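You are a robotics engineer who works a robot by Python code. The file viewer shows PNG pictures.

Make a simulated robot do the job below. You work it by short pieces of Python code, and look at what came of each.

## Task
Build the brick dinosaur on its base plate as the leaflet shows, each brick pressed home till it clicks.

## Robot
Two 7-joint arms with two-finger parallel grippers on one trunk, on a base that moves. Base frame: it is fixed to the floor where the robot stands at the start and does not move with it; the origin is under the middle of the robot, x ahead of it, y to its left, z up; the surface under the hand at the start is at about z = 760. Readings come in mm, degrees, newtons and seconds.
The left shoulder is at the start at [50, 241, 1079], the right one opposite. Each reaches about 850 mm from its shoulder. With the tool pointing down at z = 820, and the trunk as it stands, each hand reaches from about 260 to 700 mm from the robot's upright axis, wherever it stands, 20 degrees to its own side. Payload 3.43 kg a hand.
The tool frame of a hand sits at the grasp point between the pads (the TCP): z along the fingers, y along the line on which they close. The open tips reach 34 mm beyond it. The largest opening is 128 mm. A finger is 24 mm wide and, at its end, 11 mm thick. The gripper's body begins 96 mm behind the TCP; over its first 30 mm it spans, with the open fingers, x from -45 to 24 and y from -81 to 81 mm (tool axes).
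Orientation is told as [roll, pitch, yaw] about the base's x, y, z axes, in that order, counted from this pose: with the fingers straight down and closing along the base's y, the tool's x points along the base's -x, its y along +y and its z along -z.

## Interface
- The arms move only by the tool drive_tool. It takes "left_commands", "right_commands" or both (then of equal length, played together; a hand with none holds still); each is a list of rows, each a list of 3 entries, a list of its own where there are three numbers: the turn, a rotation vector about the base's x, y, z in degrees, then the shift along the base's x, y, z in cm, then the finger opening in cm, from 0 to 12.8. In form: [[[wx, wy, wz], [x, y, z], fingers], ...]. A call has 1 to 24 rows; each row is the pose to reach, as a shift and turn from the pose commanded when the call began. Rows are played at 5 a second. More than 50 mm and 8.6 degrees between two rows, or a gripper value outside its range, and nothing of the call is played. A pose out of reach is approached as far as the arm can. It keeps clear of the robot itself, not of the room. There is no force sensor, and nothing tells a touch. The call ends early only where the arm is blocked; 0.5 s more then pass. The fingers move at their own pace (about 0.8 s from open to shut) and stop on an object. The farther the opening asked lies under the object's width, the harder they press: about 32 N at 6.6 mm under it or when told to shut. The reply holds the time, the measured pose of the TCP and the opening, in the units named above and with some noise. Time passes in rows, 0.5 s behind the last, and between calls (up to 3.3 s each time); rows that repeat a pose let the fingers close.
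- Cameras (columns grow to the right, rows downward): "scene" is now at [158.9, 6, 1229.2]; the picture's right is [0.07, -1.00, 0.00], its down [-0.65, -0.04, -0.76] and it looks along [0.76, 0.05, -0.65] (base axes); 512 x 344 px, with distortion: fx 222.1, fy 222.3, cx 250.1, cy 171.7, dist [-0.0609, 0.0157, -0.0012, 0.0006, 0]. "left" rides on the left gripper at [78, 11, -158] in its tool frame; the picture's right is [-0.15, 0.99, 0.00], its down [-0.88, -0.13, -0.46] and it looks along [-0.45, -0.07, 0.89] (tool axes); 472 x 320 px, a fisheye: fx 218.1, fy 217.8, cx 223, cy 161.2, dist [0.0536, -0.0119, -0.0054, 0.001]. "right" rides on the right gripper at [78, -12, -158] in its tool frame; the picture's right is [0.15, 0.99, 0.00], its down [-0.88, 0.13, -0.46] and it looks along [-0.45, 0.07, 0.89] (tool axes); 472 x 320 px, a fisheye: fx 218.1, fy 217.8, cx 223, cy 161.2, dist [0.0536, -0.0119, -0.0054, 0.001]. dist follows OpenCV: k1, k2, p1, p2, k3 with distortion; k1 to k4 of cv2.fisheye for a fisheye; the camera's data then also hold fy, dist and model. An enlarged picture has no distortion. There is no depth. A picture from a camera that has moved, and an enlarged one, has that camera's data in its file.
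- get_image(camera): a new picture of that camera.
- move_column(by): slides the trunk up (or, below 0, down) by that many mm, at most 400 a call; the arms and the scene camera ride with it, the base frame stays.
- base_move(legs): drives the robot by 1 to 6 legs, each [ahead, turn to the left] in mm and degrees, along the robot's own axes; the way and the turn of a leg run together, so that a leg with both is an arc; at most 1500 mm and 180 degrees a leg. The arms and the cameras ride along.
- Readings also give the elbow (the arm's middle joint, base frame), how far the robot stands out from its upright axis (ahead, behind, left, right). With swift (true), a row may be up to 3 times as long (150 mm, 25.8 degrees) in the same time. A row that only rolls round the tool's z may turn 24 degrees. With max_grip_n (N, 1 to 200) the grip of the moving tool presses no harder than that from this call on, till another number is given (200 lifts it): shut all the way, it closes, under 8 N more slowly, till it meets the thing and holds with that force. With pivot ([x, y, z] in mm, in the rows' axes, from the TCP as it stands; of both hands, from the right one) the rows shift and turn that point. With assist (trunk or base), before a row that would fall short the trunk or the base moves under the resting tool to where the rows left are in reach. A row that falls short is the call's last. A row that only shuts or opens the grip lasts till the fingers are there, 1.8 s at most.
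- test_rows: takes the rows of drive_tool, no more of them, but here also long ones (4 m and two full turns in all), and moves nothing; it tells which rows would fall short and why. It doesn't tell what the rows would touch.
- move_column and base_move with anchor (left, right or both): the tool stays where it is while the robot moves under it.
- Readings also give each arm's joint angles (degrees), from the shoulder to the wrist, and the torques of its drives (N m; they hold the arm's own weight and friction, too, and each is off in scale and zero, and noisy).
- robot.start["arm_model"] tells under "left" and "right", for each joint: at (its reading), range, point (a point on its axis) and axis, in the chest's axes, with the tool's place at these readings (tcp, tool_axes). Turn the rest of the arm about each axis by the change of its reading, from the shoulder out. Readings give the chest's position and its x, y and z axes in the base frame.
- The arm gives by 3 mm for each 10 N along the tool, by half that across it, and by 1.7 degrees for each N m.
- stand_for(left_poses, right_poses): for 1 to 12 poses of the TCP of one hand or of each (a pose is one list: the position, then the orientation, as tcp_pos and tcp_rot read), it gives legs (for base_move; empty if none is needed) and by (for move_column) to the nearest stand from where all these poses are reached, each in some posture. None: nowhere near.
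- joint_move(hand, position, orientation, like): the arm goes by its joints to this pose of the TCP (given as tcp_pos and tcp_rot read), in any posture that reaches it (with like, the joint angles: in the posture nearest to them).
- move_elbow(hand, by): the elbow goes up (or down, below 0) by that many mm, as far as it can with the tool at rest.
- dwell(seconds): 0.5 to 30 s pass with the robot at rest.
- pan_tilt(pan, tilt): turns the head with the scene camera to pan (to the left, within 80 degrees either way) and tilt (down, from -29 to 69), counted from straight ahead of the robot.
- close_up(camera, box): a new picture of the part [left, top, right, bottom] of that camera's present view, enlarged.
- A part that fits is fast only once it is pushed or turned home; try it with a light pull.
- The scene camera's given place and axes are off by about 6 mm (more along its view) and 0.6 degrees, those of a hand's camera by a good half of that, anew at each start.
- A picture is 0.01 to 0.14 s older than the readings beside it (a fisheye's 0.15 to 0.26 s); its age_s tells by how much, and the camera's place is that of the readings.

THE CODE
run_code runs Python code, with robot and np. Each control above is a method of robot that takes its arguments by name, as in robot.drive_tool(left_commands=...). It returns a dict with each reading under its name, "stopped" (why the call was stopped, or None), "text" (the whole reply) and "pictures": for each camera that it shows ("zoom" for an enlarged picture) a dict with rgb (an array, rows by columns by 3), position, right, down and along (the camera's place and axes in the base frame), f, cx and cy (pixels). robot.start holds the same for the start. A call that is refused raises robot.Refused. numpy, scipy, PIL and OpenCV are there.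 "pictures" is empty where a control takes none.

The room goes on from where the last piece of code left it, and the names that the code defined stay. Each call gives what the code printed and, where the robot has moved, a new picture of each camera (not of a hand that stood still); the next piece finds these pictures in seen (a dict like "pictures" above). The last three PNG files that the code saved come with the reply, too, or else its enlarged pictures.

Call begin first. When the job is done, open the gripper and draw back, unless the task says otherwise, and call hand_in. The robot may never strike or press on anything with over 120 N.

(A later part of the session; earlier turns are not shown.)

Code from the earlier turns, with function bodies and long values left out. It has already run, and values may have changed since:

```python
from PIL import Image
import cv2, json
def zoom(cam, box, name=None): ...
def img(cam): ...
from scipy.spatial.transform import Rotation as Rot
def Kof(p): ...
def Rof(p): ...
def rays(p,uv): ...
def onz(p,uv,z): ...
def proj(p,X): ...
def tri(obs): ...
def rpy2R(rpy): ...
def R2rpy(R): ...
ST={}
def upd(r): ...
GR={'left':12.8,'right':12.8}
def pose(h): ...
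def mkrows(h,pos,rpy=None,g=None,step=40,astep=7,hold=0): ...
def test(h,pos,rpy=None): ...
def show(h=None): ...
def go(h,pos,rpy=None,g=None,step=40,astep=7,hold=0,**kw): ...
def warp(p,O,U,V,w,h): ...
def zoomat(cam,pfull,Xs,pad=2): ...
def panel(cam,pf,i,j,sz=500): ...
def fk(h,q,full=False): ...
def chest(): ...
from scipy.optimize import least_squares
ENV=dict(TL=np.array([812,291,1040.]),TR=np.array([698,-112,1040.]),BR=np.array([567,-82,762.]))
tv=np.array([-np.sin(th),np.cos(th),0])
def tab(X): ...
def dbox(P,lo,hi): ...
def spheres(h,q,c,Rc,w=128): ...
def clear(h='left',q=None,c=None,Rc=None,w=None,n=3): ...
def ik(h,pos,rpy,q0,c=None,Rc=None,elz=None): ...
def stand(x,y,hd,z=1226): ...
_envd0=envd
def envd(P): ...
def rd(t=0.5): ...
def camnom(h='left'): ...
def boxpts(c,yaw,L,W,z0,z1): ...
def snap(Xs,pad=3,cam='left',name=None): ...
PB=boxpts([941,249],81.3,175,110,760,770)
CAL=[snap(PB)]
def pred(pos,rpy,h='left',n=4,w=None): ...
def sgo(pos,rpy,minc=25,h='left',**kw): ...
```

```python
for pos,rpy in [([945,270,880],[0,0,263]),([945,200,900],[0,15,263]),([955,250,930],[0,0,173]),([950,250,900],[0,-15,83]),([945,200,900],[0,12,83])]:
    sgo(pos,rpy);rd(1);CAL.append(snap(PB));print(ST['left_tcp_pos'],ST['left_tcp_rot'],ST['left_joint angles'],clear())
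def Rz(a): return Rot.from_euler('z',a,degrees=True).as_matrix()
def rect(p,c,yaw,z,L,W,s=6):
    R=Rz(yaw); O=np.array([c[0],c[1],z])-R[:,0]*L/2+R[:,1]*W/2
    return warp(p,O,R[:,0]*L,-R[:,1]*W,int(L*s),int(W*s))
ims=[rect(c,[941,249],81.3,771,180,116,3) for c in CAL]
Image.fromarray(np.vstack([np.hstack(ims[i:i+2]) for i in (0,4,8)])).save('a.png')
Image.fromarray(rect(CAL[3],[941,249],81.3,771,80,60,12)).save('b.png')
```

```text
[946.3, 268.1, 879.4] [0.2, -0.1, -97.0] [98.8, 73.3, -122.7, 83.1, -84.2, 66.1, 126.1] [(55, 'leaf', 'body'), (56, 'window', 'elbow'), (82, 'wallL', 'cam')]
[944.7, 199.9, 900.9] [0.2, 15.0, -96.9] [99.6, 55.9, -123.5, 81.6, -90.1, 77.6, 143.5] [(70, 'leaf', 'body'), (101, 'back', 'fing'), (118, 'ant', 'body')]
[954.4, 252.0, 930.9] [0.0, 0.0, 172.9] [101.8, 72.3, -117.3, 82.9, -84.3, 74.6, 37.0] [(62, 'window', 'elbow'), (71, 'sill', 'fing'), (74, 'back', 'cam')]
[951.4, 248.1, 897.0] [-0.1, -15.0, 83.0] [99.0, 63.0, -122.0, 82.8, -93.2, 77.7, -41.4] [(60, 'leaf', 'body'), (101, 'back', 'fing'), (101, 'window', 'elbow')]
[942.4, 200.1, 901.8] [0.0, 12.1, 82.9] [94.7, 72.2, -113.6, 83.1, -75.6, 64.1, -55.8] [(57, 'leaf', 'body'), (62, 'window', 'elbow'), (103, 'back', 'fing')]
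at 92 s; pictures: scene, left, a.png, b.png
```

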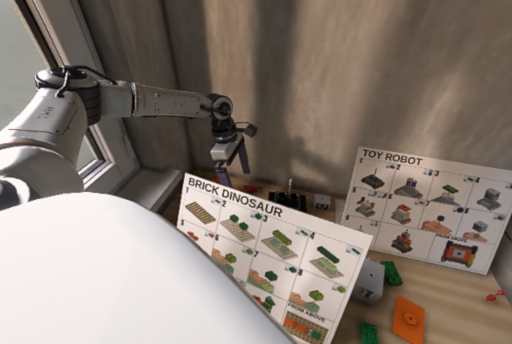

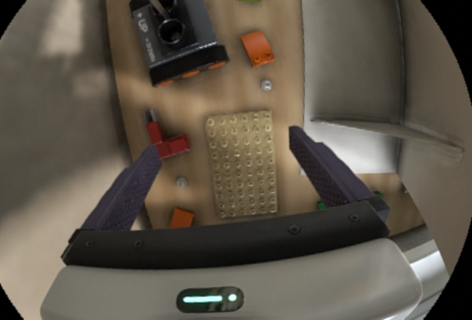

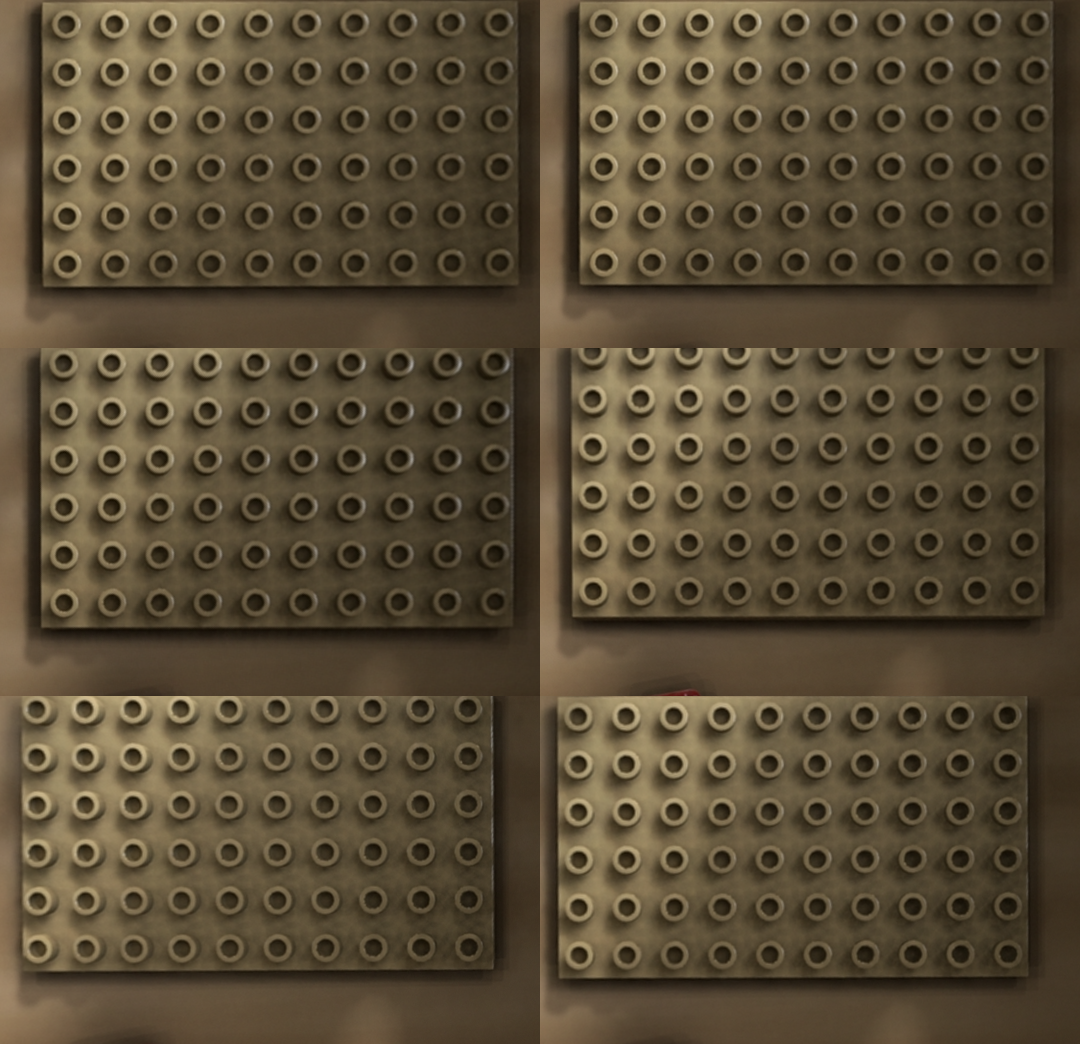

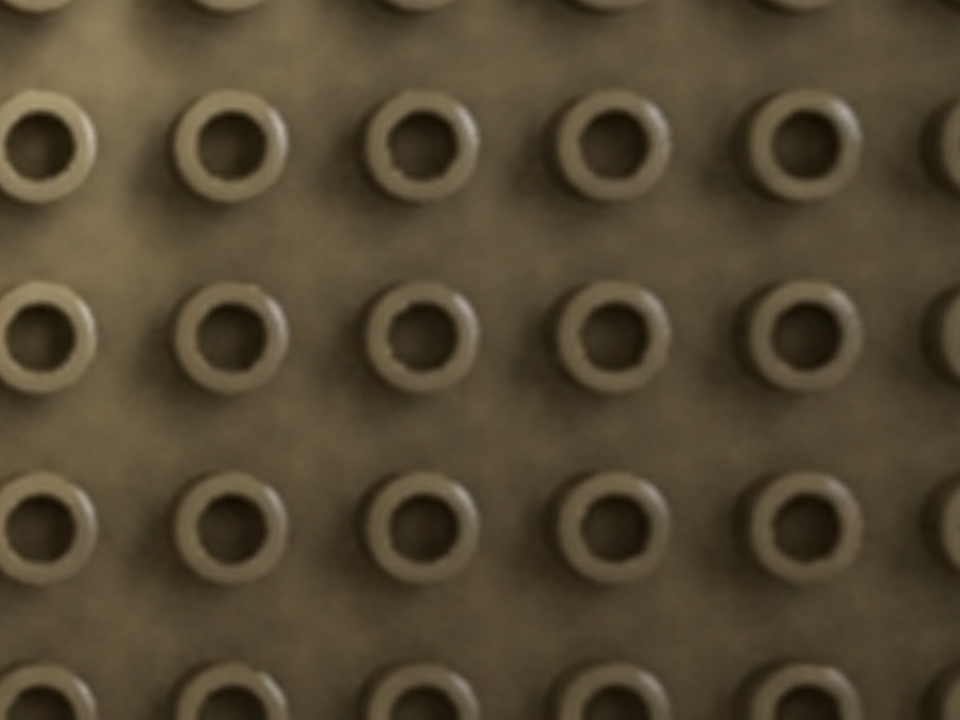

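```python
from scipy import ndimage as ndi
def ringresp(rgb,s,ri=2.8,ro=4.7,sig=0.22,wo=0.6):
    g=np.log(rgb.astype(np.float32).sum(2)+25); g=cv2.GaussianBlur(g,(0,0),0.18*s)
    gx=cv2.Sobel(g,cv2.CV_32F,1,0,ksize=3)/8*s; gy=cv2.Sobel(g,cv2.CV_32F,0,1,ksize=3)/8*s
    m=np.hypot(gx,gy)+0.15; gx/=m; gy/=m
    n=int((ro+1)*s); x,y=np.meshgrid(np.arange(-n,n+1)/s,np.arange(-n,n+1)/s); r=np.hypot(x,y)+1e-9
    a=np.exp(-(r-ri)**2/2/sig**2);b=np.exp(-(r-ro)**2/2/sig**2); k=a/a.sum()-wo*b/b.sum()
    return cv2.filter2D(gx,-1,(k*x/r).astype(np.float32))+cv2.filter2D(gy,-1,(k*y/r).astype(np.float32))
def subpk(resp,i,j):
    f=lambda a,b,c:0.5*(a-c)/(a-2*b+c) if a-2*b+c<0 else 0
    return j+f(*resp[i,j-1:j+2]),i+f(*resp[i-1:i+2,j])
def findstuds(p,O,R,pts,search=4,s=8,thr=0.3,dbg=None,**kw):
    """pts: (n,2) stud places in the plane through O with axes R[:,0],R[:,1]; returns uv, score"""
    pts=np.array(pts,float); lo=pts.min(0)-search-8; hi=pts.max(0)+search+8
    w,h=((hi-lo)*s).astype(int); ext=np.array([w,h])/s
    im=warp(p,O+R[:,0]*lo[0]+R[:,1]*lo[1],R[:,0]*ext[0],R[:,1]*ext[1],w,h)
    resp=ringresp(im,s,**kw); n=int(search*s)
    ij=np.round((pts-lo)*s-.5).astype(int)
    acc=sum(resp[y-n:y+n+1,x-n:x+n+1] for x,y in ij); acc=cv2.GaussianBlur(acc,(0,0),0.3*s)
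    dy,dx=np.unravel_index(acc.argmax(),acc.shape); dx-=n;dy-=n; m=int(1.6*s); out=[];sc=[]
    for x,y in ij+[dx,dy]:
        sub=resp[y-m:y+m+1,x-m:x+m+1]; a,b=np.unravel_index(sub.argmax(),sub.shape)
        u,v=subpk(resp,y-m+a,x-m+b); out.append((np.array([u,v])+.5)/s+lo); sc.append(sub.max())
    out=np.array(out); X=O+out@R[:,:2].T
    if dbg is not None:
        im=im.copy()
        for o,c_ in zip(out,sc): cv2.circle(im,tuple(np.round((o-lo)*s-.5).astype(int).tolist()),2,(255,0,0) if c_>thr else (0,0,255),-1)
        dbg.append(im[::-1])
    return proj(p,X),np.array(sc),out
GRID=np.array([[(i-4.5)*16,(j-2.5)*16] for i in range(10) for j in range(6)])
DET=[]
for c_ in CAL:
    uv,sc,o=findstuds(c_,np.array([931,252,771.]),Rz(81.3),GRID,search=7.5)
    DET.append((uv,sc)); print((o-GRID).mean(0),(o-GRID).std(0).round(2),round(sc.min(),2),round(np.median(sc),2))
def corr(p,x):
    q=dict(p); R=Rof(p); R2=R@Rot.from_rotvec(x[:3],degrees=True).as_matrix()
    q['position']=np.array(p['position'])+R@x[3:6]; q['right'],q['down'],q['along']=R2.T; return q
def res(x,per=False):
    X=np.c_[GRID*x[10],np.zeros(60)]@(Rz(x[9])@Rot.from_euler('xy',x[11:13],degrees=True).as_matrix()).T+x[6:9]; out=[]
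    for c_,(uv,sc) in zip(CAL,DET):
        q=corr(c_,x); k=sc>0.4
        out.append(((proj(q,X)-uv)*np.linalg.norm(X-q['position'],axis=1)[:,None]/c_['f'])[k])
    return out if per else np.concatenate(out).ravel()
s=least_squares(res,np.r_[np.zeros(6),931,252,771,81.3,1,0,0],loss='soft_l1',f_scale=0.3)
np.set_printoptions(precision=2); print(s.x,s.x[10].round(4))
for o in res(s.x,True): print(len(o),o.mean(0),o.std(0))
```

```text
[ 2.9 -0.2] [0.1 0.2] 1.23 1.28
[1.7 0.1] [0.1 0.1] 1.24 1.28
[ 2.4 -0.6] [0.2 0.2] 1.24 1.27
[ 1.8 -0.4] [0.1 0.1] 1.18 1.28
[1.8 2.8] [0.1 0.1] 1.2 1.28
[-1.9  6.8] [0.1 0.1] 1.22 1.27
[-4.7  4.1] [0.1 0.2] 1.19 1.27
[-6.5  1.7] [0.3 0.2] 1.2 1.25
[-7.1  3.5] [0.2 0.2] 1.19 1.24
[-6.9  1.2] [0.3 0.2] 1.24 1.27
[-1.6  5. ] [0.3 0.2] 1.22 1.28
[2.6 1.3] [0.3 0.2] 1.02 1.29
[ 2.4 -0.8] [0.3 0.2] 1.2 1.27
[  0.16   0.32  -0.99  -0.27  -3.71  -0.35 929.83 249.5  770.16  82.53   0.99   0.06  -0.03] 0.9943
60 [ 0.17 -0.28] [0.12 0.18]
60 [-0.28  0.71] [0.12 0.12]
60 [ 0.47 -0.34] [0.1  0.18]
60 [0.29 0.17] [0.08 0.04]
60 [0.64 0.29] [0.08 0.05]
60 [-0.67 -1.41] [0.05 0.02]
60 [0.02 0.4 ] [0.08 0.05]
60 [0.15 0.34] [0.05 0.12]
60 [ 1.37 -0.3 ] [0.04 0.07]
60 [-0.17 -0.15] [0.03 0.03]
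60 [-0.17  0.51] [0.11 0.07]
60 [-0.7  -0.33] [0.11 0.11]
60 [-0.61 -0.11] [0.02 0.04]
at 92 s; pictures: none, as the robot has not moved
```

```python
x0=s.x.copy()
Xp=np.c_[GRID*x0[10],np.zeros(60)]@Rz(x0[9]).T+x0[6:9]
for c_,(uv,sc) in zip(CAL,DET):
    P,R=c_['tcp']; q=corr(c_,x0)
    f=lambda y:(proj(corr(q,y),Xp)-uv).ravel()
    t=least_squares(f,np.zeros(6)); q2=corr(q,t.x)
    # true-minus-reported at the TCP, in base axes
    dR=Rof(q2)@Rof(q).T; dP=dR@(P-q['position'])+q2['position']-P
    print(P.round(),R2rpy(R).round(),'cam in tool',R.T@(c_['position']-P),'| dP',dP,'dR',Rot.from_matrix(dR).as_rotvec(degrees=True),'rms px',t.fun.std().round(2), c_['age_s'])
```

```text
[ 940.  219. 1103.] [ 0. -0. 83.] cam in tool [  78.54   11.69 -159.03] | dP [ 0.68 -0.22 -2.21] dR [ 0.08  0.15 -0.01] rms px 0.04 0.196
[944. 229. 980.] [ 0. -0. 83.] cam in tool [  79.01   10.62 -159.44] | dP [ 0.77  0.51 -0.59] dR [0.07 0.08 0.12] rms px 0.04 0.202
[945. 241. 910.] [ 0. -0. 83.] cam in tool [  77.09    9.74 -157.63] | dP [-0.11 -0.57  0.76] dR [0.05 0.17 0.02] rms px 0.04 0.211
[945. 248. 861.] [ 0. -0. 83.] cam in tool [  78.49   10.48 -158.14] | dP [-0.01  0.11  0.21] dR [0.03 0.14 0.09] rms px 0.05 0.213
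[954. 237. 927.] [ -0.   0. 130.] cam in tool [  79.48    9.73 -158.43] | dP [-0.62  0.43 -0.18] dR [-0.15  0.04  0.1 ] rms px 0.05 0.223
[956. 239. 930.] [  0.   0. 173.] cam in tool [  77.57   11.9  -160.2 ] | dP [ 1.16  0.98 -0.63] dR [-0.21 -0.07  0.06] rms px 0.04 0.215
[956. 242. 932.] [   0.   -0. -140.] cam in tool [  77.68   11.91 -159.12] | dP [-0.69  0.2  -0.26] dR [-0.16 -0.09 -0.02] rms px 0.04 0.225
[948. 250. 929.] [ -0.  -0. -97.] cam in tool [  76.62   13.88 -158.14] | dP [-0.73  0.32  0.94] dR [-0.17 -0.32  0.01] rms px 0.05 0.219
[946. 268. 879.] [  0.  -0. -97.] cam in tool [  77.68   10.23 -158.9 ] | dP [0.85 0.02 0.3 ] dR [ 0.01 -0.29 -0.01] rms px 0.05 0.197
[945. 200. 901.] [  0.  15. -97.] cam in tool [  76.84   12.01 -160.34] | dP [-0.05  0.06 -0.27] dR [ 0.05  0.04 -0.01] rms px 0.05 0.209
[954. 252. 931.] [  0.   0. 173.] cam in tool [  78.77   13.47 -158.9 ] | dP [0.01 1.05 0.91] dR [-0.28  0.06  0.06] rms px 0.04 0.216
[951. 248. 897.] [ -0. -15.  83.] cam in tool [  77.1    12.69 -160.24] | dP [ 1.43 -0.29 -1.  ] dR [0.09 0.38 0.06] rms px 0.05 0.205
[942. 200. 902.] [ 0. 12. 83.] cam in tool [  77.31    9.26 -159.44] | dP [ 0.43 -0.44  0.04] dR [ 0.06 -0.05 -0.  ] rms px 0.04 0.214
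at 92 s; pictures: none, as the robot has not moved
```

```python
r=robot.get_image(camera='left'); print(r.keys()); print(r['text'][:300])
def pnp(z,Xw=None):
    uv,sc,o=findstuds(corr(z,x0),np.array([x0[6],x0[7],x0[8]]),Rz(x0[9]),GRID*x0[10],search=4)
    q=corr(z,x0); t=least_squares(lambda y:(proj(corr(q,y),Xp)-uv).ravel(),np.zeros(6)); return corr(q,t.x)
for i in range(5):
    rd(0.5); z=snap(PB); P,R=pose('left'); q=pnp(z)
    print(ST['t'],P,ST['left_tcp_rot'],'rep',z['full']['position'],z['position'],'pnp',q['position'],Rot.from_matrix(Rof(q)@Rof(corr(z,x0)).T).as_rotvec(degrees=True))
```

```text
dict_keys(['stopped', 'text', 'taken', 'pictures'])
taken
93.0 [942.4 200.1 901.8] [0.0, 12.1, 82.9] rep [ 928.   159.4 1073.9] [ 928.   159.4 1073.9] pnp [ 927.5   155.14 1073.24] [ 0.05 -0.07 -0.  ]
93.5 [942.4 200.1 901.8] [0.0, 12.1, 82.9] rep [ 927.9  159.4 1073.9] [ 927.9  159.4 1073.9] pnp [ 927.46  155.12 1073.24] [ 0.06 -0.07 -0.  ]
94.0 [942.4 200.1 901.8] [0.0, 12.1, 82.9] rep [ 928.   159.4 1073.9] [ 928.   159.4 1073.9] pnp [ 927.47  155.13 1073.25] [ 0.06 -0.07  0.  ]
94.5 [942.4 200.1 901.8] [0.0, 12.1, 82.9] rep [ 928.   159.4 1073.9] [ 928.   159.4 1073.9] pnp [ 927.53  155.18 1073.27] [ 0.05 -0.06  0.  ]
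95.0 [942.4 200.1 901.8] [0.0, 12.1, 82.9] rep [ 928.   159.4 1073.9] [ 928.   159.4 1073.9] pnp [ 927.54  155.16 1073.26] [ 0.06 -0.06  0.  ]
at 95 s; pictures: scene, 184_zoom.png, 187_zoom.png, 190_zoom.png
```

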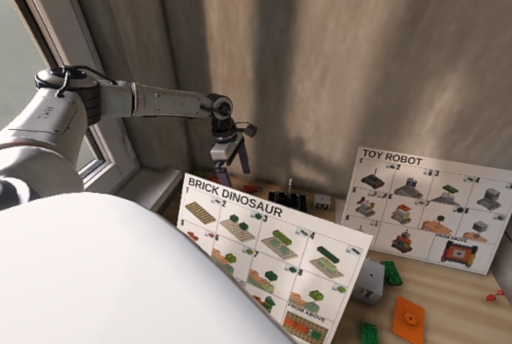

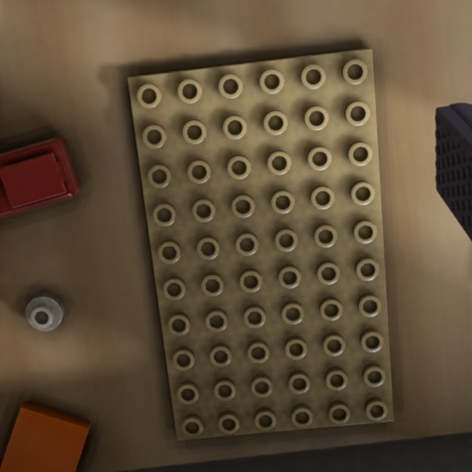

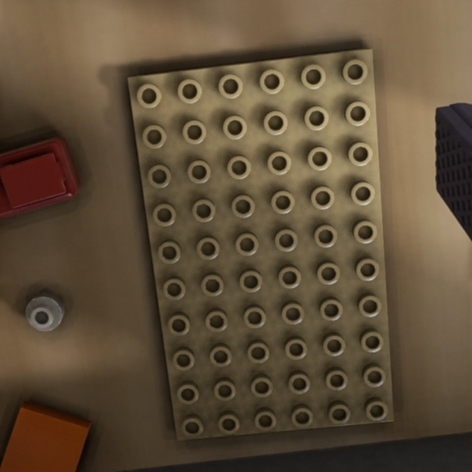

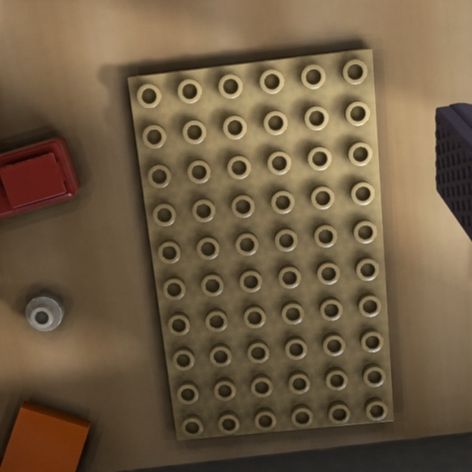

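```python
G3=np.c_[GRID,np.zeros(60)]
PN=[]  # camera pose in plate frame (pitch 16)
for c_,(uv,sc) in zip(CAL,DET):
    q=corr(c_,x0); t=least_squares(lambda y:(proj(corr(q,y),Xp)-uv).ravel(),np.zeros(6)); q=corr(q,t.x)
    PN.append((Rz(x0[9]).T@(q['position']-x0[6:9])/x0[10],Rz(x0[9]).T@Rof(q)))
tn=np.mean([c_['tcp'][1].T@(c_['position']-c_['tcp'][0]) for c_ in CAL],0)
Rn=Rot.from_matrix([c_['tcp'][1].T@Rof(c_) for c_ in CAL]).mean().as_matrix()
print(tn,Rn.T,[Rot.from_matrix(Rn.T@c_['tcp'][1].T@Rof(c_)).magnitude().round(4)*57.3 for c_ in CAL])
def res2(x,per=False):
    Rp=Rz(x[9])@Rot.from_euler('xy',x[11:13],degrees=True).as_matrix(); out=[]
    for c_,(t,R) in zip(CAL,PN):
        pc=Rp@t*x[10]+x[6:9]; Rcw=Rp@R; q=corr(c_,x)
        Rtc=Rn@Rot.from_rotvec(x[:3],degrees=True).as_matrix(); ttc=tn+Rn@x[3:6]
        Rt=Rcw@Rtc.T; Pt=pc-Rt@ttc
        out.append(np.r_[(pc-q['position'])/0.7,Rot.from_matrix(Rcw@Rof(q).T).as_rotvec(degrees=True)/0.07,(Pt-c_['tcp'][0])/1.0,Rot.from_matrix(Rt@c_['tcp'][1].T).as_rotvec(degrees=True)/0.1])
    return np.array(out) if per else np.ravel(out)
s2=least_squares(res2,x0); x1=s2.x; print(x1, x1[10].round(4)); print(np.sqrt(np.diag(np.linalg.inv(s2.jac.T@s2.jac))).round(4).tolist())
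print(res2(x1,True)*np.repeat([.7,.07,1,.1],3))
```

```text
Traceback (most recent call last):
  File "code35", line 9, in <module>
    print(tn,Rn.T,[Rot.from_matrix(Rn.T@c_['tcp'][1].T@Rof(c_)).magnitude().round(4)*57.3 for c_ in CAL])
                   ^^^^^^^^^^^^^^^^^^^^^^^^^^^^^^^^^^^^^^^^^^^^^^^^^^^^^^^^^^^^^^
AttributeError: 'float' object has no attribute 'round'
at 95 s; pictures: none, as the robot has not moved
```

```python
print(tn,Rn.T,np.array([Rot.from_matrix(Rn.T@c_['tcp'][1].T@Rof(c_)).magnitude()*57.3 for c_ in CAL]))
def res2(x,per=False):
    Rp=Rz(x[9])@Rot.from_euler('xy',x[11:13],degrees=True).as_matrix(); out=[]
    for c_,(t,R) in zip(CAL,PN):
        pc=Rp@t*x[10]+x[6:9]; Rcw=Rp@R; q=corr(c_,x)
        Rtc=Rn@Rot.from_rotvec(x[:3],degrees=True).as_matrix(); ttc=tn+Rn@x[3:6]
        Rt=Rcw@Rtc.T; Pt=pc-Rt@ttc
        out.append(np.r_[(pc-q['position'])/0.7,Rot.from_matrix(Rcw@Rof(q).T).as_rotvec(degrees=True)/0.07,(Pt-c_['tcp'][0])/1.0,Rot.from_matrix(Rt@c_['tcp'][1].T).as_rotvec(degrees=True)/0.1])
    return np.array(out) if per else np.ravel(out)
s2=least_squares(res2,x0); x1=s2.x; print(x1, round(x1[10],4)); print(np.sqrt(np.diag(np.linalg.inv(s2.jac.T@s2.jac))).round(4).tolist())
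print(res2(x1,True)*np.repeat([.7,.07,1,.1],3))
```

```text
[  77.86   11.35 -159.07] [[-0.15  0.99  0.  ]
 [-0.88 -0.13 -0.46]
 [-0.45 -0.07  0.89]] [0.08 0.14 0.04 0.09 0.19 0.21 0.14 0.1  0.12 0.12 0.14 0.13 0.09]
[  0.16   0.05  -0.02   0.27  -3.49  -2.29 929.47 250.04 769.56  81.51   1.     0.05   0.  ] 1.0024
[0.0168, 0.0588, 0.1187, 0.2565, 0.6282, 1.3715, 0.1926, 0.1982, 1.4526, 0.1312, 0.0026, 0.0172, 0.0166]
[[-0.24 -0.12 -0.68  0.03 -0.01 -0.04 -0.37 -0.78 -0.69  0.01 -0.05 -0.11]
 [-0.03  0.57 -0.08  0.02 -0.06  0.09  0.58 -0.78  0.23 -0.04 -0.   -0.01]
 [-0.64 -0.32  0.75  0.    0.02 -0.01  0.99  0.16 -0.74 -0.03  0.03 -0.02]
 [-0.47  0.45 -0.19 -0.02 -0.01  0.05  0.24 -0.46 -1.22 -0.06  0.04 -0.01]
 [-1.26  0.41  0.06 -0.05 -0.08  0.07  0.65  0.21 -0.47  0.03  0.09  0.12]
 [ 0.72  0.71 -0.37 -0.01 -0.07  0.03 -0.05  0.15  0.94 -0.01  0.15  0.01]
 [-0.42 -0.2  -0.17  0.02  0.08 -0.05 -0.27 -0.83 -0.07  0.    0.05  0.09]
 [-0.63  0.68  0.99 -0.1  -0.06 -0.02  1.57 -1.09  0.18 -0.08  0.04 -0.03]
 [ 1.31  0.15  0.14  0.06 -0.04 -0.04 -0.1   0.16 -0.03  0.01  0.08 -0.04]
 [-0.66 -0.28 -0.29  0.07  0.03 -0.02 -0.09 -1.12  0.56  0.18 -0.03 -0.  ]
 [ 0.11  1.07  1.04 -0.08  0.06  0.03  0.76 -0.98  0.89  0.04  0.   -0.04]
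 [ 0.89  0.07 -1.09  0.01 -0.01 -0.06 -0.56  0.51  0.07 -0.06  0.09 -0.01]
 [-0.88 -0.72 -0.05  0.04  0.01 -0.01  1.13 -0.22  0.21  0.04  0.03  0.08]]
at 95 s; pictures: none, as the robot has not moved
```

```python
s3=least_squares(lambda y:res2(np.r_[y,1,0,0]),x1[:10]); XC=s3.x[:6]; print(s3.x)
RTC=Rn@Rot.from_rotvec(XC[:3],degrees=True).as_matrix(); TTC=tn+Rn@XC[3:6]; print(TTC)
PL=dict(p=s3.x[6:9].copy(),yaw=s3.x[9])   # centre of the plate at the height of its stud tops
TP={'p':pose('left')[0],'R':pose('left')[1]}
def fuse(g=0.3):
    P,R=pose('left'); e=P-TP['p']; w=Rot.from_matrix(R@TP['R'].T).as_rotvec(degrees=True)
    if np.linalg.norm(e)>6 or np.linalg.norm(w)>1.5: print('big reading difference',e,w)
    TP['p']=TP['p']+g*e; TP['R']=Rot.from_rotvec(w*g,degrees=True).as_matrix()@TP['R']
def resetTP(): TP['p'],TP['R']=pose('left')
def asR(r): return TP['R'] if r is None else (np.array(r) if np.ndim(r)==2 else rpy2R(r))
def mv(*wps,g=None,step=35,astep=7,hold=0,fz=0.3,minc=20,check=True,**kw):
    """wps: (pos,rot) pairs; dead-reckons from the commanded pose"""
    path=[];p,R=TP['p'],TP['R']
    for pos,r_ in wps:
        R2=R if r_ is None else asR(r_); d=np.array(pos,float)-p; w=Rot.from_matrix(R2@R.T).as_rotvec()
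        n=int(max(1,np.ceil(np.linalg.norm(d)/step),np.ceil(np.degrees(np.linalg.norm(w))/astep)))
        path+=[(p+d*i/n,Rot.from_rotvec(w*i/n).as_matrix()@R) for i in range(1,n+1)]; p,R=path[-1]
    path+=[path[-1]]*hold
    if g is not None: GR['left']=g
    if check:
        q=np.array(ST['left_joint angles'])
        for i,(p,R) in enumerate(path):
            if i%2 and i<len(path)-1: continue
            q,e=ik('left',p,R2rpy(R),q); c_=clear('left',q,w=max(GR['left']*10,ST['left_grip_width'] if i<4 else 0),n=1)[0]
            if c_[0]<minc or e>3: raise Exception(f'unsafe at {p} {R2rpy(R)} {c_} e={e:.1f} q={q.round()}')
    while path:
        seg,path=path[:22],path[22:]
        rows=[[Rot.from_matrix(R@TP['R'].T).as_rotvec(degrees=True).tolist(),((p-TP['p'])/10).tolist(),float(GR['left'])] for p,R in seg]
        r=upd(robot.drive_tool(left_commands=rows,**kw))
        if r['stopped']:
            resetTP(); print(r['text']); raise Exception('stopped: '+str(r['stopped']))
        TP['p'],TP['R']=seg[-1]
    if fz: fuse(fz)
    return r
def grip(g,**kw):
    GR['left']=g; r=upd(robot.drive_tool(left_commands=[[[0,0,0],[0,0,0],float(g)]]*2,**kw)); return ST['left_grip_width']
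def setpose(p,P=None,R=None):
    P=TP['p'] if P is None else P; R=TP['R'] if R is None else R
    q=dict(p); q['position']=P+R@TTC; q['right'],q['down'],q['along']=(R@RTC).T; return q
FULL=img('left')
def look(Xs,pad=3,name=None):
    z=setpose(zoomat('left',setpose(FULL),Xs,pad))
    if name: Image.fromarray(z['rgb']).save(name)
    return z
def pl2w(v): return PL['p']+np.array(v,float)@Rz(PL['yaw']).T
def platefix(z=None,dbg=None,setit=True,search=5,thr=1.0,quiet=False):
    if z is None: z=look(boxpts(PL['p'],PL['yaw'],165,100,765,771),1)
    Xw=pl2w(G3); uv,sc,o=findstuds(z,PL['p'],Rz(PL['yaw']),GRID,search=search,dbg=dbg,thr=thr)
    H,W=z['rgb'].shape[:2]; k=(sc>thr)&(uv.min(1)>12)&(uv[:,0]<W-12)&(uv[:,1]<H-12)
    for it in range(2):
        t=least_squares(lambda y:(proj(corr(z,y),Xw[k])-uv[k]).ravel(),np.zeros(6),loss='soft_l1',f_scale=0.2)
        q=corr(z,t.x); e=np.linalg.norm(proj(q,Xw)-uv,axis=1); k&=e<0.6
    R=Rof(q)@RTC.T; P=q['position']-R@TTC
    if not quiet: print('platefix n',k.sum(),'rms',round(float(e[k].std()),3),'dP',P-TP['p'],'dR',Rot.from_matrix(R@TP['R'].T).as_rotvec(degrees=True),'vs reading',P-pose('left')[0])
    if k.sum()<10: raise Exception('too few studs')
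    if setit: TP['p'],TP['R']=P,R
    return P,R,q
def st():
    print('TP',TP['p'],R2rpy(TP['R']),'w',ST['left_grip_width'],'q',ST['left_joint angles'],clear())
platefix(); st()
mv(([932,245,880],[0,0,81.5]),fz=0,g=5.0,hold=2); platefix(); st()
mv(([932,245,850],[0,0,81.5]),fz=0,hold=1); platefix(); st()
rd(1); platefix()
mv((TP['p']+[0.7,0,0],None),fz=0,hold=1); platefix()
mv((TP['p']+[0,0.7,0],None),fz=0,hold=1); platefix()
mv((TP['p']+[-0.5,-0.5,-5],None),fz=0,hold=1); platefix();st()
z=look(TP['p']+np.array([[a,b,c] for a in(-45,45) for b in (-30,30) for c in (-40,0)]),name='a.png')
```

```text
[  0.17   0.08  -0.11   0.15  -3.49  -1.79 929.72 249.96 769.85  81.6 ]
[  81.71   12.08 -159.08]
platefix n 60 rms 0.032 dP [ 1.25 -0.11  0.27] dR [ 0.03 -0.05  0.07] vs reading [ 1.25 -0.11  0.27]
TP [943.65 199.99 902.07] [-0.05 12.07 82.96] w 128.2 q [94.7, 72.2, -113.6, 83.1, -75.6, 64.1, -55.8] [(57, 'leaf', 'body'), (62, 'window', 'elbow'), (103, 'back', 'fing')]
platefix n 58 rms 0.043 dP [ 0.9   2.07 -0.15] dR [-0.26 -0.17  0.16] vs reading [-0.    0.77  0.05]
TP [932.9  247.07 879.85] [-0.21  0.23 81.66] w 50.1 q [94.9, 73.1, -116.7, 87.0, -87.2, 68.1, -50.2] [(45, 'leaf', 'body'), (58, 'window', 'elbow'), (119, 'wallL', 'fore')]
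platefix n 51 rms 0.071 dP [-0.07 -1.72  1.9 ] dR [0.05 0.16 0.06] vs reading [ 0.53  0.78 -0.  ]
TP [931.93 243.28 851.9 ] [ 0.17 -0.02 81.56] w 50.1 q [90.8, 70.6, -117.2, 84.5, -86.9, 63.9, -50.2] [(58, 'leaf', 'body'), (69, 'window', 'elbow'), (120, 'back', 'body')]
platefix n 51 rms 0.068 dP [0.2  0.02 0.06] dR [ 0.02  0.08 -0.03] vs reading [ 0.93  0.6  -0.44]
platefix n 51 rms 0.086 dP [-0.62  0.04 -0.18] dR [-0.02  0.01 -0.  ] vs reading [1.02 0.54 0.38]
platefix n 51 rms 0.078 dP [-0.08 -0.66 -0.9 ] dR [0.01 0.   0.  ] vs reading [ 1.84 -0.92  0.09]
platefix n 50 rms 0.046 dP [0.4  1.44 3.48] dR [-0.02 -0.04  0.  ] vs reading [ 0.23 -0.98  4.67]
TP [932.03 244.32 849.37] [ 0.22 -0.01 81.54] w 50.1 q [90.0, 70.5, -117.3, 84.2, -86.9, 63.0, -50.4] [(57, 'leaf', 'fore'), (69, 'window', 'elbow'), (120, 'back', 'body')]
at 99 s; pictures: scene, left, a.png
```

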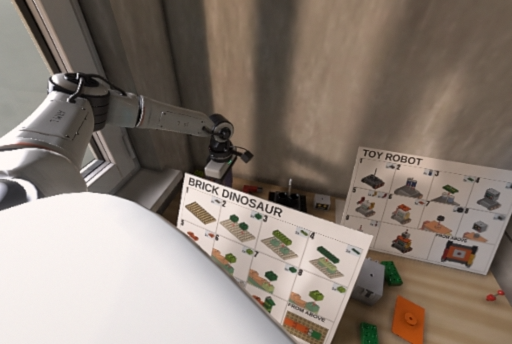

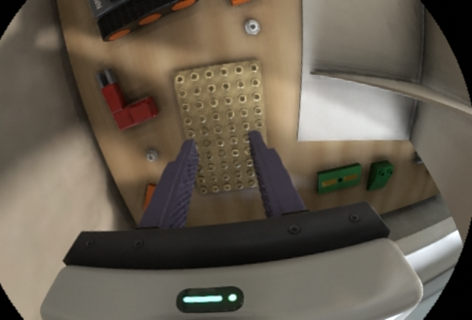

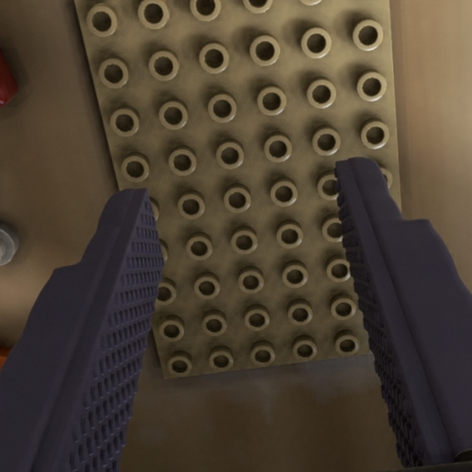

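```python
def actual(**k): return platefix(setit=False,quiet=True,**k)[:2]
rd(1); platefix(); p0=TP['p'].copy()
for t in range(2):
    rd(1); print('wait',actual()[0]-p0)
for d in [[0.5,0,0],[1,0,0],[1.5,0,0],[2,0,0],[1.5,0,0],[1,0,0],[0,0,0],[-1,0,0],[0,0,0],[0,.5,0],[0,1,0],[0,2,0],[0,1,0],[0,0,0],[0,-1,0],[0,0,0],[0,0,-2],[0,0,-5],[0,0,-10],[0,0,0]]:
    mv((p0+d,None),fz=0,check=False); a0=actual()[0]-p0; rd(0.8); P,R=actual()
    print(d,'first',a0,'later',P-p0,'err',P-p0-d,Rot.from_matrix(R@TP['R'].T).as_rotvec(degrees=True),'chest',ST['chest position'])
Image.fromarray(z['rgb'][:8,:8]).save('a.png')
```

```text
platefix n 50 rms 0.048 dP [-0.12 -0.07 -3.24] dR [ 0.03  0.02 -0.  ] vs reading [ 0.12 -0.95  1.03]
wait [ 0.01  0.04 -0.21]
wait [ 0.05 -0.02 -0.2 ]
[0.5, 0, 0] first [ 0.1  -0.83 -1.24] later [ 0.14 -0.65  2.15] err [-0.36 -0.65  2.15] [-0.02  0.02 -0.  ] chest [296.3, 97.6, 1231.4]
[1, 0, 0] first [ 0.21 -0.67  0.2 ] later [ 0.34 -0.74 -0.41] err [-0.66 -0.74 -0.41] [-0.02  0.02 -0.01] chest [296.3, 97.6, 1231.4]
[1.5, 0, 0] first [ 0.37 -0.68 -0.43] later [ 1.32 -0.6  -0.48] err [-0.18 -0.6  -0.48] [ 0.01  0.02 -0.01] chest [296.3, 97.6, 1231.4]
[2, 0, 0] first [ 1.35 -0.61 -0.45] later [ 2.3  -0.48 -1.45] err [ 0.3  -0.48 -1.45] [-0.01  0.01 -0.02] chest [296.3, 97.6, 1231.4]
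[1.5, 0, 0] first [ 2.28 -0.43 -1.44] later [ 1.39 -0.59 -1.38] err [-0.11 -0.59 -1.38] [-0.01  0.03  0.  ] chest [296.3, 97.6, 1231.4]
[1, 0, 0] first [ 1.36 -0.62 -1.39] later [ 1.33 -0.68 -1.41] err [ 0.33 -0.68 -1.41] [-0.    0.03 -0.01] chest [296.3, 97.6, 1231.4]
[0, 0, 0] first [ 1.35 -0.67 -1.42] later [ 1.35 -0.64 -1.43] err [ 1.35 -0.64 -1.43] [ 0.    0.03 -0.  ] chest [296.3, 97.6, 1231.4]
[-1, 0, 0] first [ 0.23 -0.8  -1.45] later [-0.26 -0.95 -1.42] err [ 0.74 -0.95 -1.42] [-0.    0.04  0.01] chest [296.3, 97.6, 1231.4]
[0, 0, 0] first [-0.31 -1.   -1.48] later [ 0.52  0.22 -1.48] err [ 0.52  0.22 -1.48] [ 0.    0.05 -0.  ] chest [296.3, 97.6, 1231.4]
[0, 0.5, 0] first [ 0.5   0.25 -1.46] later [ 0.54  0.19 -1.44] err [ 0.54 -0.31 -1.44] [-0.    0.03 -0.01] chest [296.3, 97.6, 1231.4]
[0, 1, 0] first [ 0.58  0.18 -1.43] later [ 0.55  0.18 -1.45] err [ 0.55 -0.82 -1.45] [ 0.    0.02 -0.01] chest [296.3, 97.6, 1231.4]
[0, 2, 0] first [ 0.35  1.08 -2.4 ] later [ 0.28  1.48 -1.85] err [ 0.28 -0.52 -1.85] [0.   0.02 0.  ] chest [296.3, 97.6, 1231.4]
[0, 1, 0] first [-0.73  1.06 -1.98] later [-0.34  1.19 -0.92] err [-0.34  0.19 -0.92] [-0.    0.03  0.  ] chest [296.3, 97.6, 1231.4]
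[0, 0, 0] first [-0.43  1.17 -0.92] later [-0.26  0.18 -0.98] err [-0.26  0.18 -0.98] [-0.01  0.02 -0.01] chest [296.3, 97.6, 1231.4]
[0, -1, 0] first [-0.06 -0.91 -0.82] later [-0.06 -1.3  -0.88] err [-0.06 -0.3  -0.88] [-0.    0.   -0.01] chest [296.3, 97.6, 1231.4]
[0, 0, 0] first [-0.01 -1.28 -0.92] later [ 0.8  -0.08 -0.96] err [ 0.8  -0.08 -0.96] [0.   0.04 0.  ] chest [296.3, 97.6, 1231.4]
[0, 0, -2] first [ 0.75 -0.06 -1.85] later [ 0.82 -0.13 -2.45] err [ 0.82 -0.13 -0.45] [ 0.    0.02 -0.01] chest [296.3, 97.6, 1231.4]
[0, 0, -5] first [ 0.8   0.22 -3.27] later [ 0.6   0.81 -5.46] err [ 0.6   0.81 -0.46] [ 0.01  0.02 -0.01] chest [296.3, 97.6, 1231.4]
[0, 0, -10] first [ 0.53  0.66 -8.94] later [  0.72   0.73 -11.13] err [ 0.72  0.73 -1.13] [-0.01  0.03 -0.01] chest [296.3, 97.6, 1231.4]
[0, 0, 0] first [-0.27  0.98 -1.66] later [ 0.31  0.16 -1.34] err [ 0.31  0.16 -1.34] [-0.    0.03  0.  ] chest [296.3, 97.6, 1231.4]
at 129 s; pictures: scene, a.png
```

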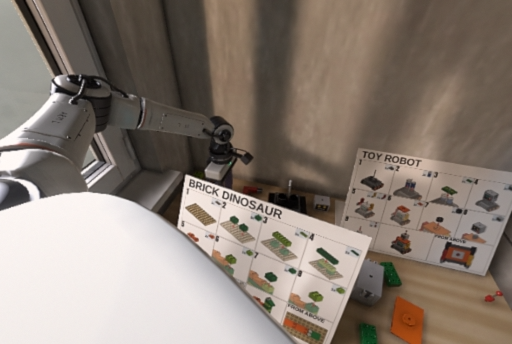

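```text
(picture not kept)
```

```python
def bmove(legs):
    b0=np.array(ST['robot x, y, heading']); r=upd(robot.base_move(legs=legs)); rd(1.0); b1=np.array(ST['robot x, y, heading'])
    if r['stopped']: print('BASE STOPPED',r['stopped'])
    D=Rz(b1[2]-b0[2]); TP['p']=D@(TP['p']-[b0[0],b0[1],0])+[b1[0],b1[1],0]; TP['R']=D@TP['R']; fuse(0.5)
    print('base',b1,clear())
def UP(z=1135): mv(([TP['p'][0],TP['p'][1],z],None))
UP(); mv(([720,60,1135],[0,0,70])); st()
bmove([[-120,0]])
mv(([560,130,1135],[0,0,70])); rd(1); fuse(); st()
robot.pan_tilt(pan=25,tilt=55)
```

```text
TP [ 719.7    59.52 1134.88] [-0.06 -0.03 69.94] w 50.1 q [120.2, 52.6, -97.6, 118.2, -66.4, 96.0, -9.4] [(64, 'leaf', 'fing'), (142, 'window', 'elbow'), (157, 'wallL', 'elbow')]
base [198.7 169.7 -35.3] [(84, 'window', 'elbow'), (120, 'leaf', 'fing'), (230, 'wallL', 'elbow')]
TP [ 560.46  130.45 1136.64] [-0.08  0.   70.  ] w 50.1 q [122.1, 49.9, -94.5, 126.3, -61.6, 94.1, 1.7] [(96, 'window', 'elbow'), (172, 'leaf', 'fing'), (233, 'wallL', 'elbow')]
at 139 s; pictures: scene, right, left
```

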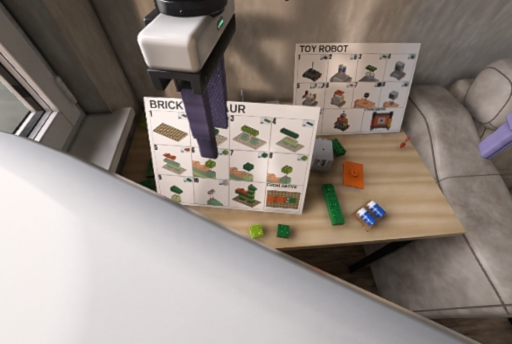

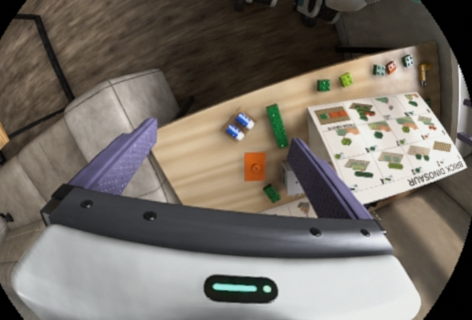

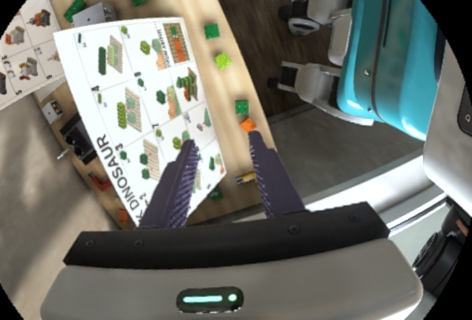

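```python
robot.pan_tilt(pan=0,tilt=55)
mv(([545,170,950],[0,0,75]),g=7.0); rd(1); fuse(); st()
def topview(c,z=783.6,L=100,s=8,name=None,yaw=0):
    zz=look(boxpts(c,yaw,L,L,z,z),1); im=rect(zz,c,yaw,z,L,L,s).copy()
    for k in range(-int(L/2)//10*10+10,int(L/2),10):
        u=int((k+L/2)*s); cv2.line(im,(u,0),(u,8),(255,255,255),1); cv2.line(im,(0,u),(8,u),(255,255,255),1)
    cv2.drawMarker(im,(int(L*s/2),int(L*s/2)),(255,0,0),cv2.MARKER_CROSS,12)
    if name: Image.fromarray(im).save(name)
    return zz,im
def studs(nx,ny): return np.array([[(i-(nx-1)/2)*16,(j-(ny-1)/2)*16] for i in range(nx) for j in range(ny)])
def locate(z,c,pts,zt,yaws,search=12,s=6):
    """coarse-to-fine pose (x,y,yaw,scale) of a stud pattern at height zt"""
    L=2*(np.abs(pts).max()*1.45+search+8); n=int(L*s); L=n/s
    im=warp(z,np.array([c[0]-L/2,c[1]-L/2,zt]),np.array([L,0,0]),np.array([0,L,0]),n,n); resp=cv2.GaussianBlur(ringresp(im,s),(0,0),0.25*s); m=int(search*s); best=(-9,)
    for a in yaws:
        ij=np.round((pts@Rz(a)[:2,:2].T+L/2)*s-.5).astype(int)
        acc=sum(resp[y-m:y+m+1,x-m:x+m+1] for x,y in ij)/len(pts); dy,dx=np.unravel_index(acc.argmax(),acc.shape)
        if acc.max()>best[0]: best=(acc.max(),c[0]+(dx-m)/s,c[1]+(dy-m)/s,a)
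    O=np.array([best[1],best[2],zt]); uv,sc,o=findstuds(z,O,Rz(best[3]),pts,search=1)
    P3=np.c_[pts,np.zeros(len(pts))]; k=sc>0.6
    out=dict(sc=sc)
    if len(pts)==1: out.update(p=onz(z,uv,zt)[0],yaw=0); return out
    t=least_squares(lambda y:(proj(z,P3@Rz(y[2]).T+[y[0],y[1],zt])-uv)[k].ravel(),[best[1],best[2],best[3]])
    t2=least_squares(lambda y:(proj(z,P3@Rz(y[2]).T+[y[0],y[1],y[3]])-uv)[k].ravel(),np.r_[t.x,zt])
    out.update(p=np.array([t.x[0],t.x[1],zt]),yaw=round(float(t.x[2]),2),rms=round(float(t.fun.std()),2),free=t2.x); return out
ims=[]
for c in [(556,315),(543,185),(528,62),(515,-12)]:
    try:
        zz,im=topview(c,L=90,s=5); ims.append(im); print(locate(zz,c,studs(2,2),783,range(0,90,3),search=16))
    except Exception as e: print(e)
Image.fromarray(np.hstack(ims)).save('a.png')
```

```text
TP [545.42 169.47 953.06] [-0.03 -0.05 74.97] w 70.0 q [102.2, 56.6, -113.4, 141.1, -96.1, 76.6, 13.8] [(73, 'window', 'elbow'), (99, 'leaf', 'fing'), (216, 'wallL', 'elbow')]
{'sc': array([0.8 , 0.85, 0.76, 0.81], dtype=float32), 'p': array([543.18, 308.67, 783.  ]), 'yaw': 5.79, 'rms': 0.25, 'free': array([543.4 , 310.23,   5.79, 780.61])}
{'sc': array([1.28, 1.29, 1.3 , 1.29], dtype=float32), 'p': array([537.16, 182.28, 783.  ]), 'yaw': 65.91, 'rms': 0.26, 'free': array([537.37, 183.04,  65.91, 780.17])}
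{'sc': array([1.27, 1.28, 1.27, 1.27], dtype=float32), 'p': array([525.7 ,  63.33, 783.  ]), 'yaw': 6.05, 'rms': 0.24, 'free': array([525.82,  63.05,   6.05, 780.01])}
{'sc': array([1.25, 1.24, 1.23, 1.22], dtype=float32), 'p': array([515.04,  -7.75, 783.  ]), 'yaw': 72.45, 'rms': 0.27, 'free': array([515.06,  -8.51,  72.45, 780.52])}
at 143 s; pictures: scene, left, a.png
```

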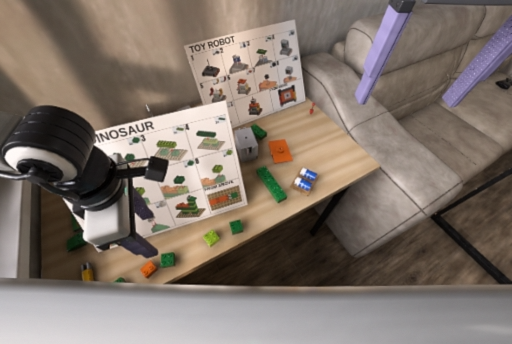

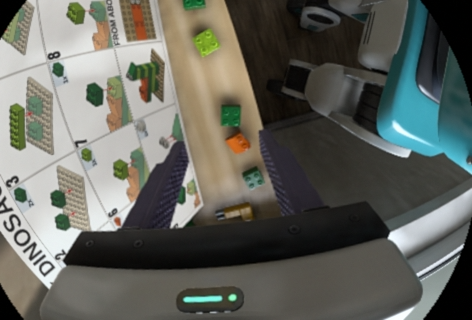

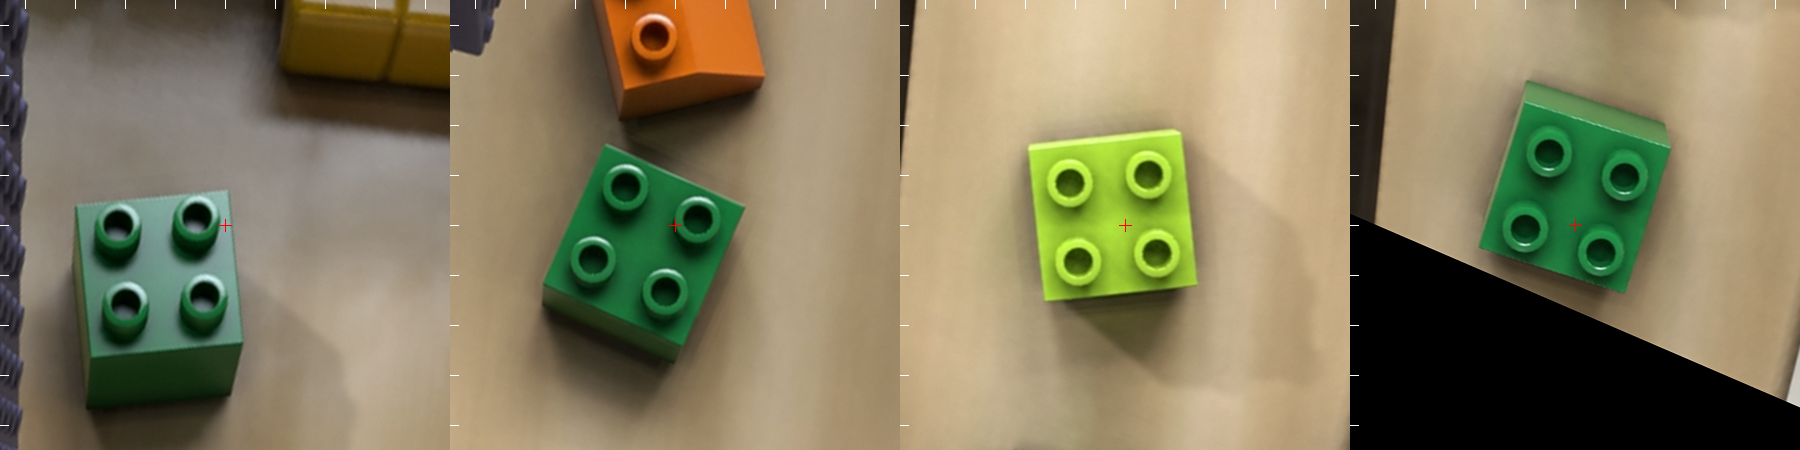

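```python
print(pose('left')[0],TP['p'])
mv(([515,-8,860],[0,0,72.5]),g=5.6,fz=0); rd(1.2); print(pose('left')[0]-TP['p']); fuse(0.6); st()
zz=look(boxpts([515,-8],72,50,50,757,785)); b=locate(zz,(515,-8),studs(2,2),780.3,range(60,85,2),search=6); print(b)
def overlay(z,O,R,nx,ny,H=19.2,hs=4.4,name=None,k=2,gap=0.2):
    """O: centre at stud-top height"""
    im=cv2.resize(z['rgb'],None,fx=k,fy=k,interpolation=cv2.INTER_CUBIC).copy()
    a,b_=nx*8-gap/2,ny*8-gap/2
    for sx in(-1,1):
        for sy in(-1,1):
            for h in (hs,hs+H):
                u=(proj(z,O+R@[sx*a,sy*b_,-h])[0]+.5)*k-.5; cv2.circle(im,tuple(np.round(u*16).astype(int).tolist()),32,(255,0,0),-1,cv2.LINE_AA,4)
    for s_ in studs(nx,ny):
        u=(proj(z,O+R@[s_[0],s_[1],0])[0]+.5)*k-.5; cv2.circle(im,tuple(np.round(u*16).astype(int).tolist()),32,(255,0,255),-1,cv2.LINE_AA,4)
    if name: Image.fromarray(im).save(name)
    return im
f=b['free']; _=overlay(zz,np.array([f[0],f[1],f[3]]),Rz(f[2]),2,2,name='a.png')
```

```text
[545.9 168.8 956.2] [545.42 169.47 953.06]
[-3.6 -3.1  1.7]
TP [512.84  -9.86 861.02] [-0.06  0.06 72.5 ] w 56.2 q [86.5, 17.1, -112.0, 106.6, -100.5, 69.0, 19.8] [(51, 'leaf', 'fing'), (215, 'window', 'upper'), (307, 'wallL', 'elbow')]
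{'sc': array([1.3 , 1.28, 1.3 , 1.29], dtype=float32), 'p': array([516.89,  -5.79, 780.3 ]), 'yaw': 72.39, 'rms': 0.92, 'free': array([516.21,  -7.11,  72.39, 784.38])}
at 146 s; pictures: scene, left, a.png
```

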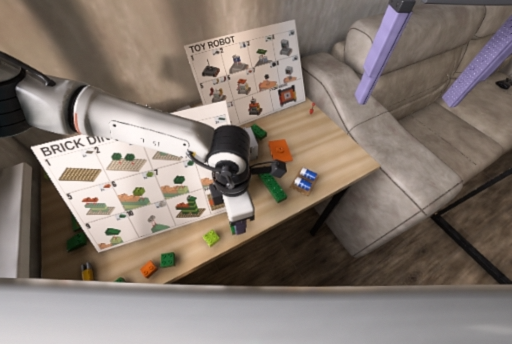

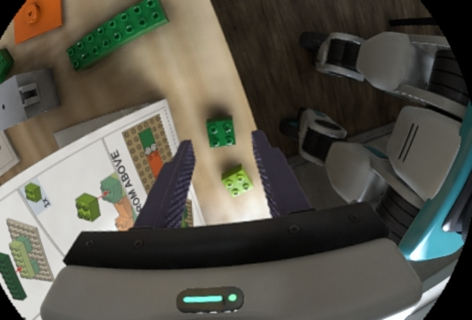

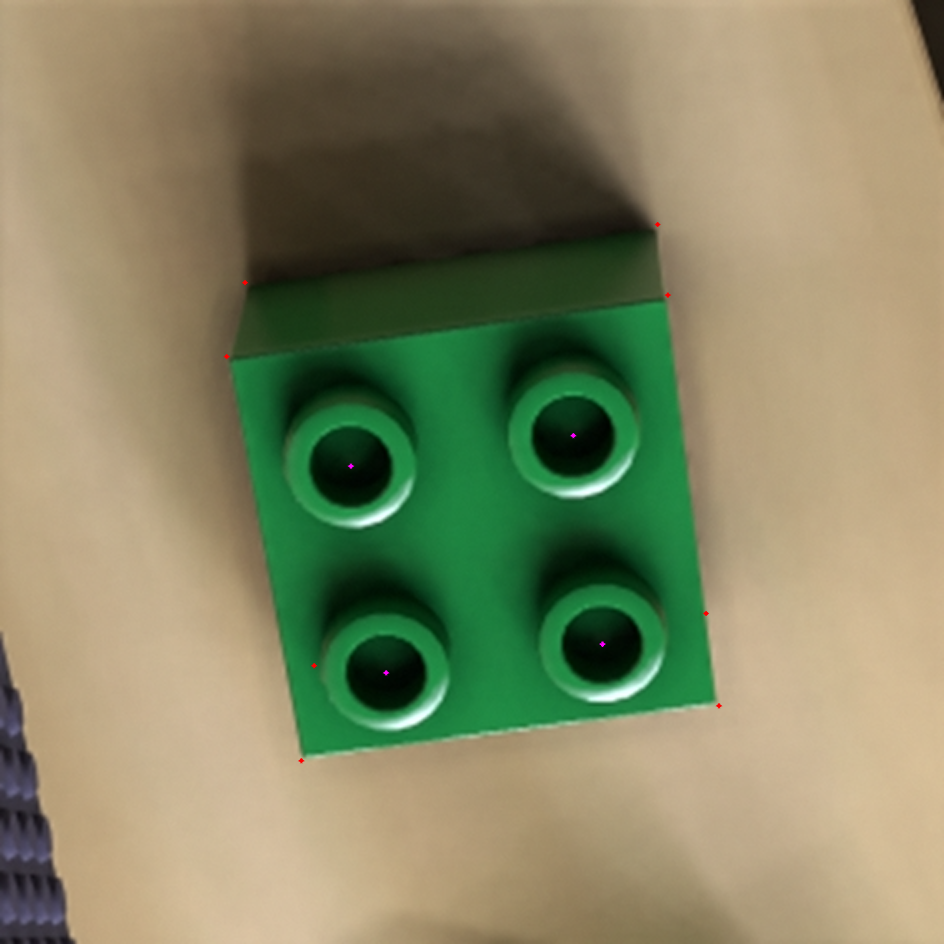

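```python
def relook(b,pts,search=5,name=None):
    f=b['free'] if 'free' in b else np.r_[b['p'][:2],b['yaw'],b['p'][2]]
    e=np.abs(pts).max(0)*2+34
    zz=look(boxpts(f[:2],f[2],e[0],e[1],f[3]-20,f[3]),2,name)
    b=locate(zz,f[:2],pts,f[3],np.arange(f[2]-4,f[2]+4.1,2),search=search); b['z']=zz
    print('brick',b['free'],'sc',b['sc'].min().round(2)); return b
def grasp_pose(b,off=(0,0),dz=17.4,dyaw=0):
    f=b['free']; return np.array([f[0],f[1],f[3]+dz])+Rz(f[2])@[off[0],off[1],0],[0,0,f[2]+dyaw]
P,r_=grasp_pose(b); mv((P+[0,0,24],r_),fz=0); rd(1.2); b=relook(b,studs(2,2))
P,r_=grasp_pose(b); print(P-TP['p']); mv((P,r_),fz=0,step=15); rd(1.0); b=relook(b,studs(2,2),name='a.png'); print(grasp_pose(b)[0]-TP['p'])
```

```text
brick [514.66  -9.54  72.23 785.96] sc 1.29
[ -1.55  -2.43 -22.42]
brick [514.03  -9.28  72.06 786.62] sc 1.29
[-0.63  0.27  0.66]
at 150 s; pictures: scene, left, a.png
```

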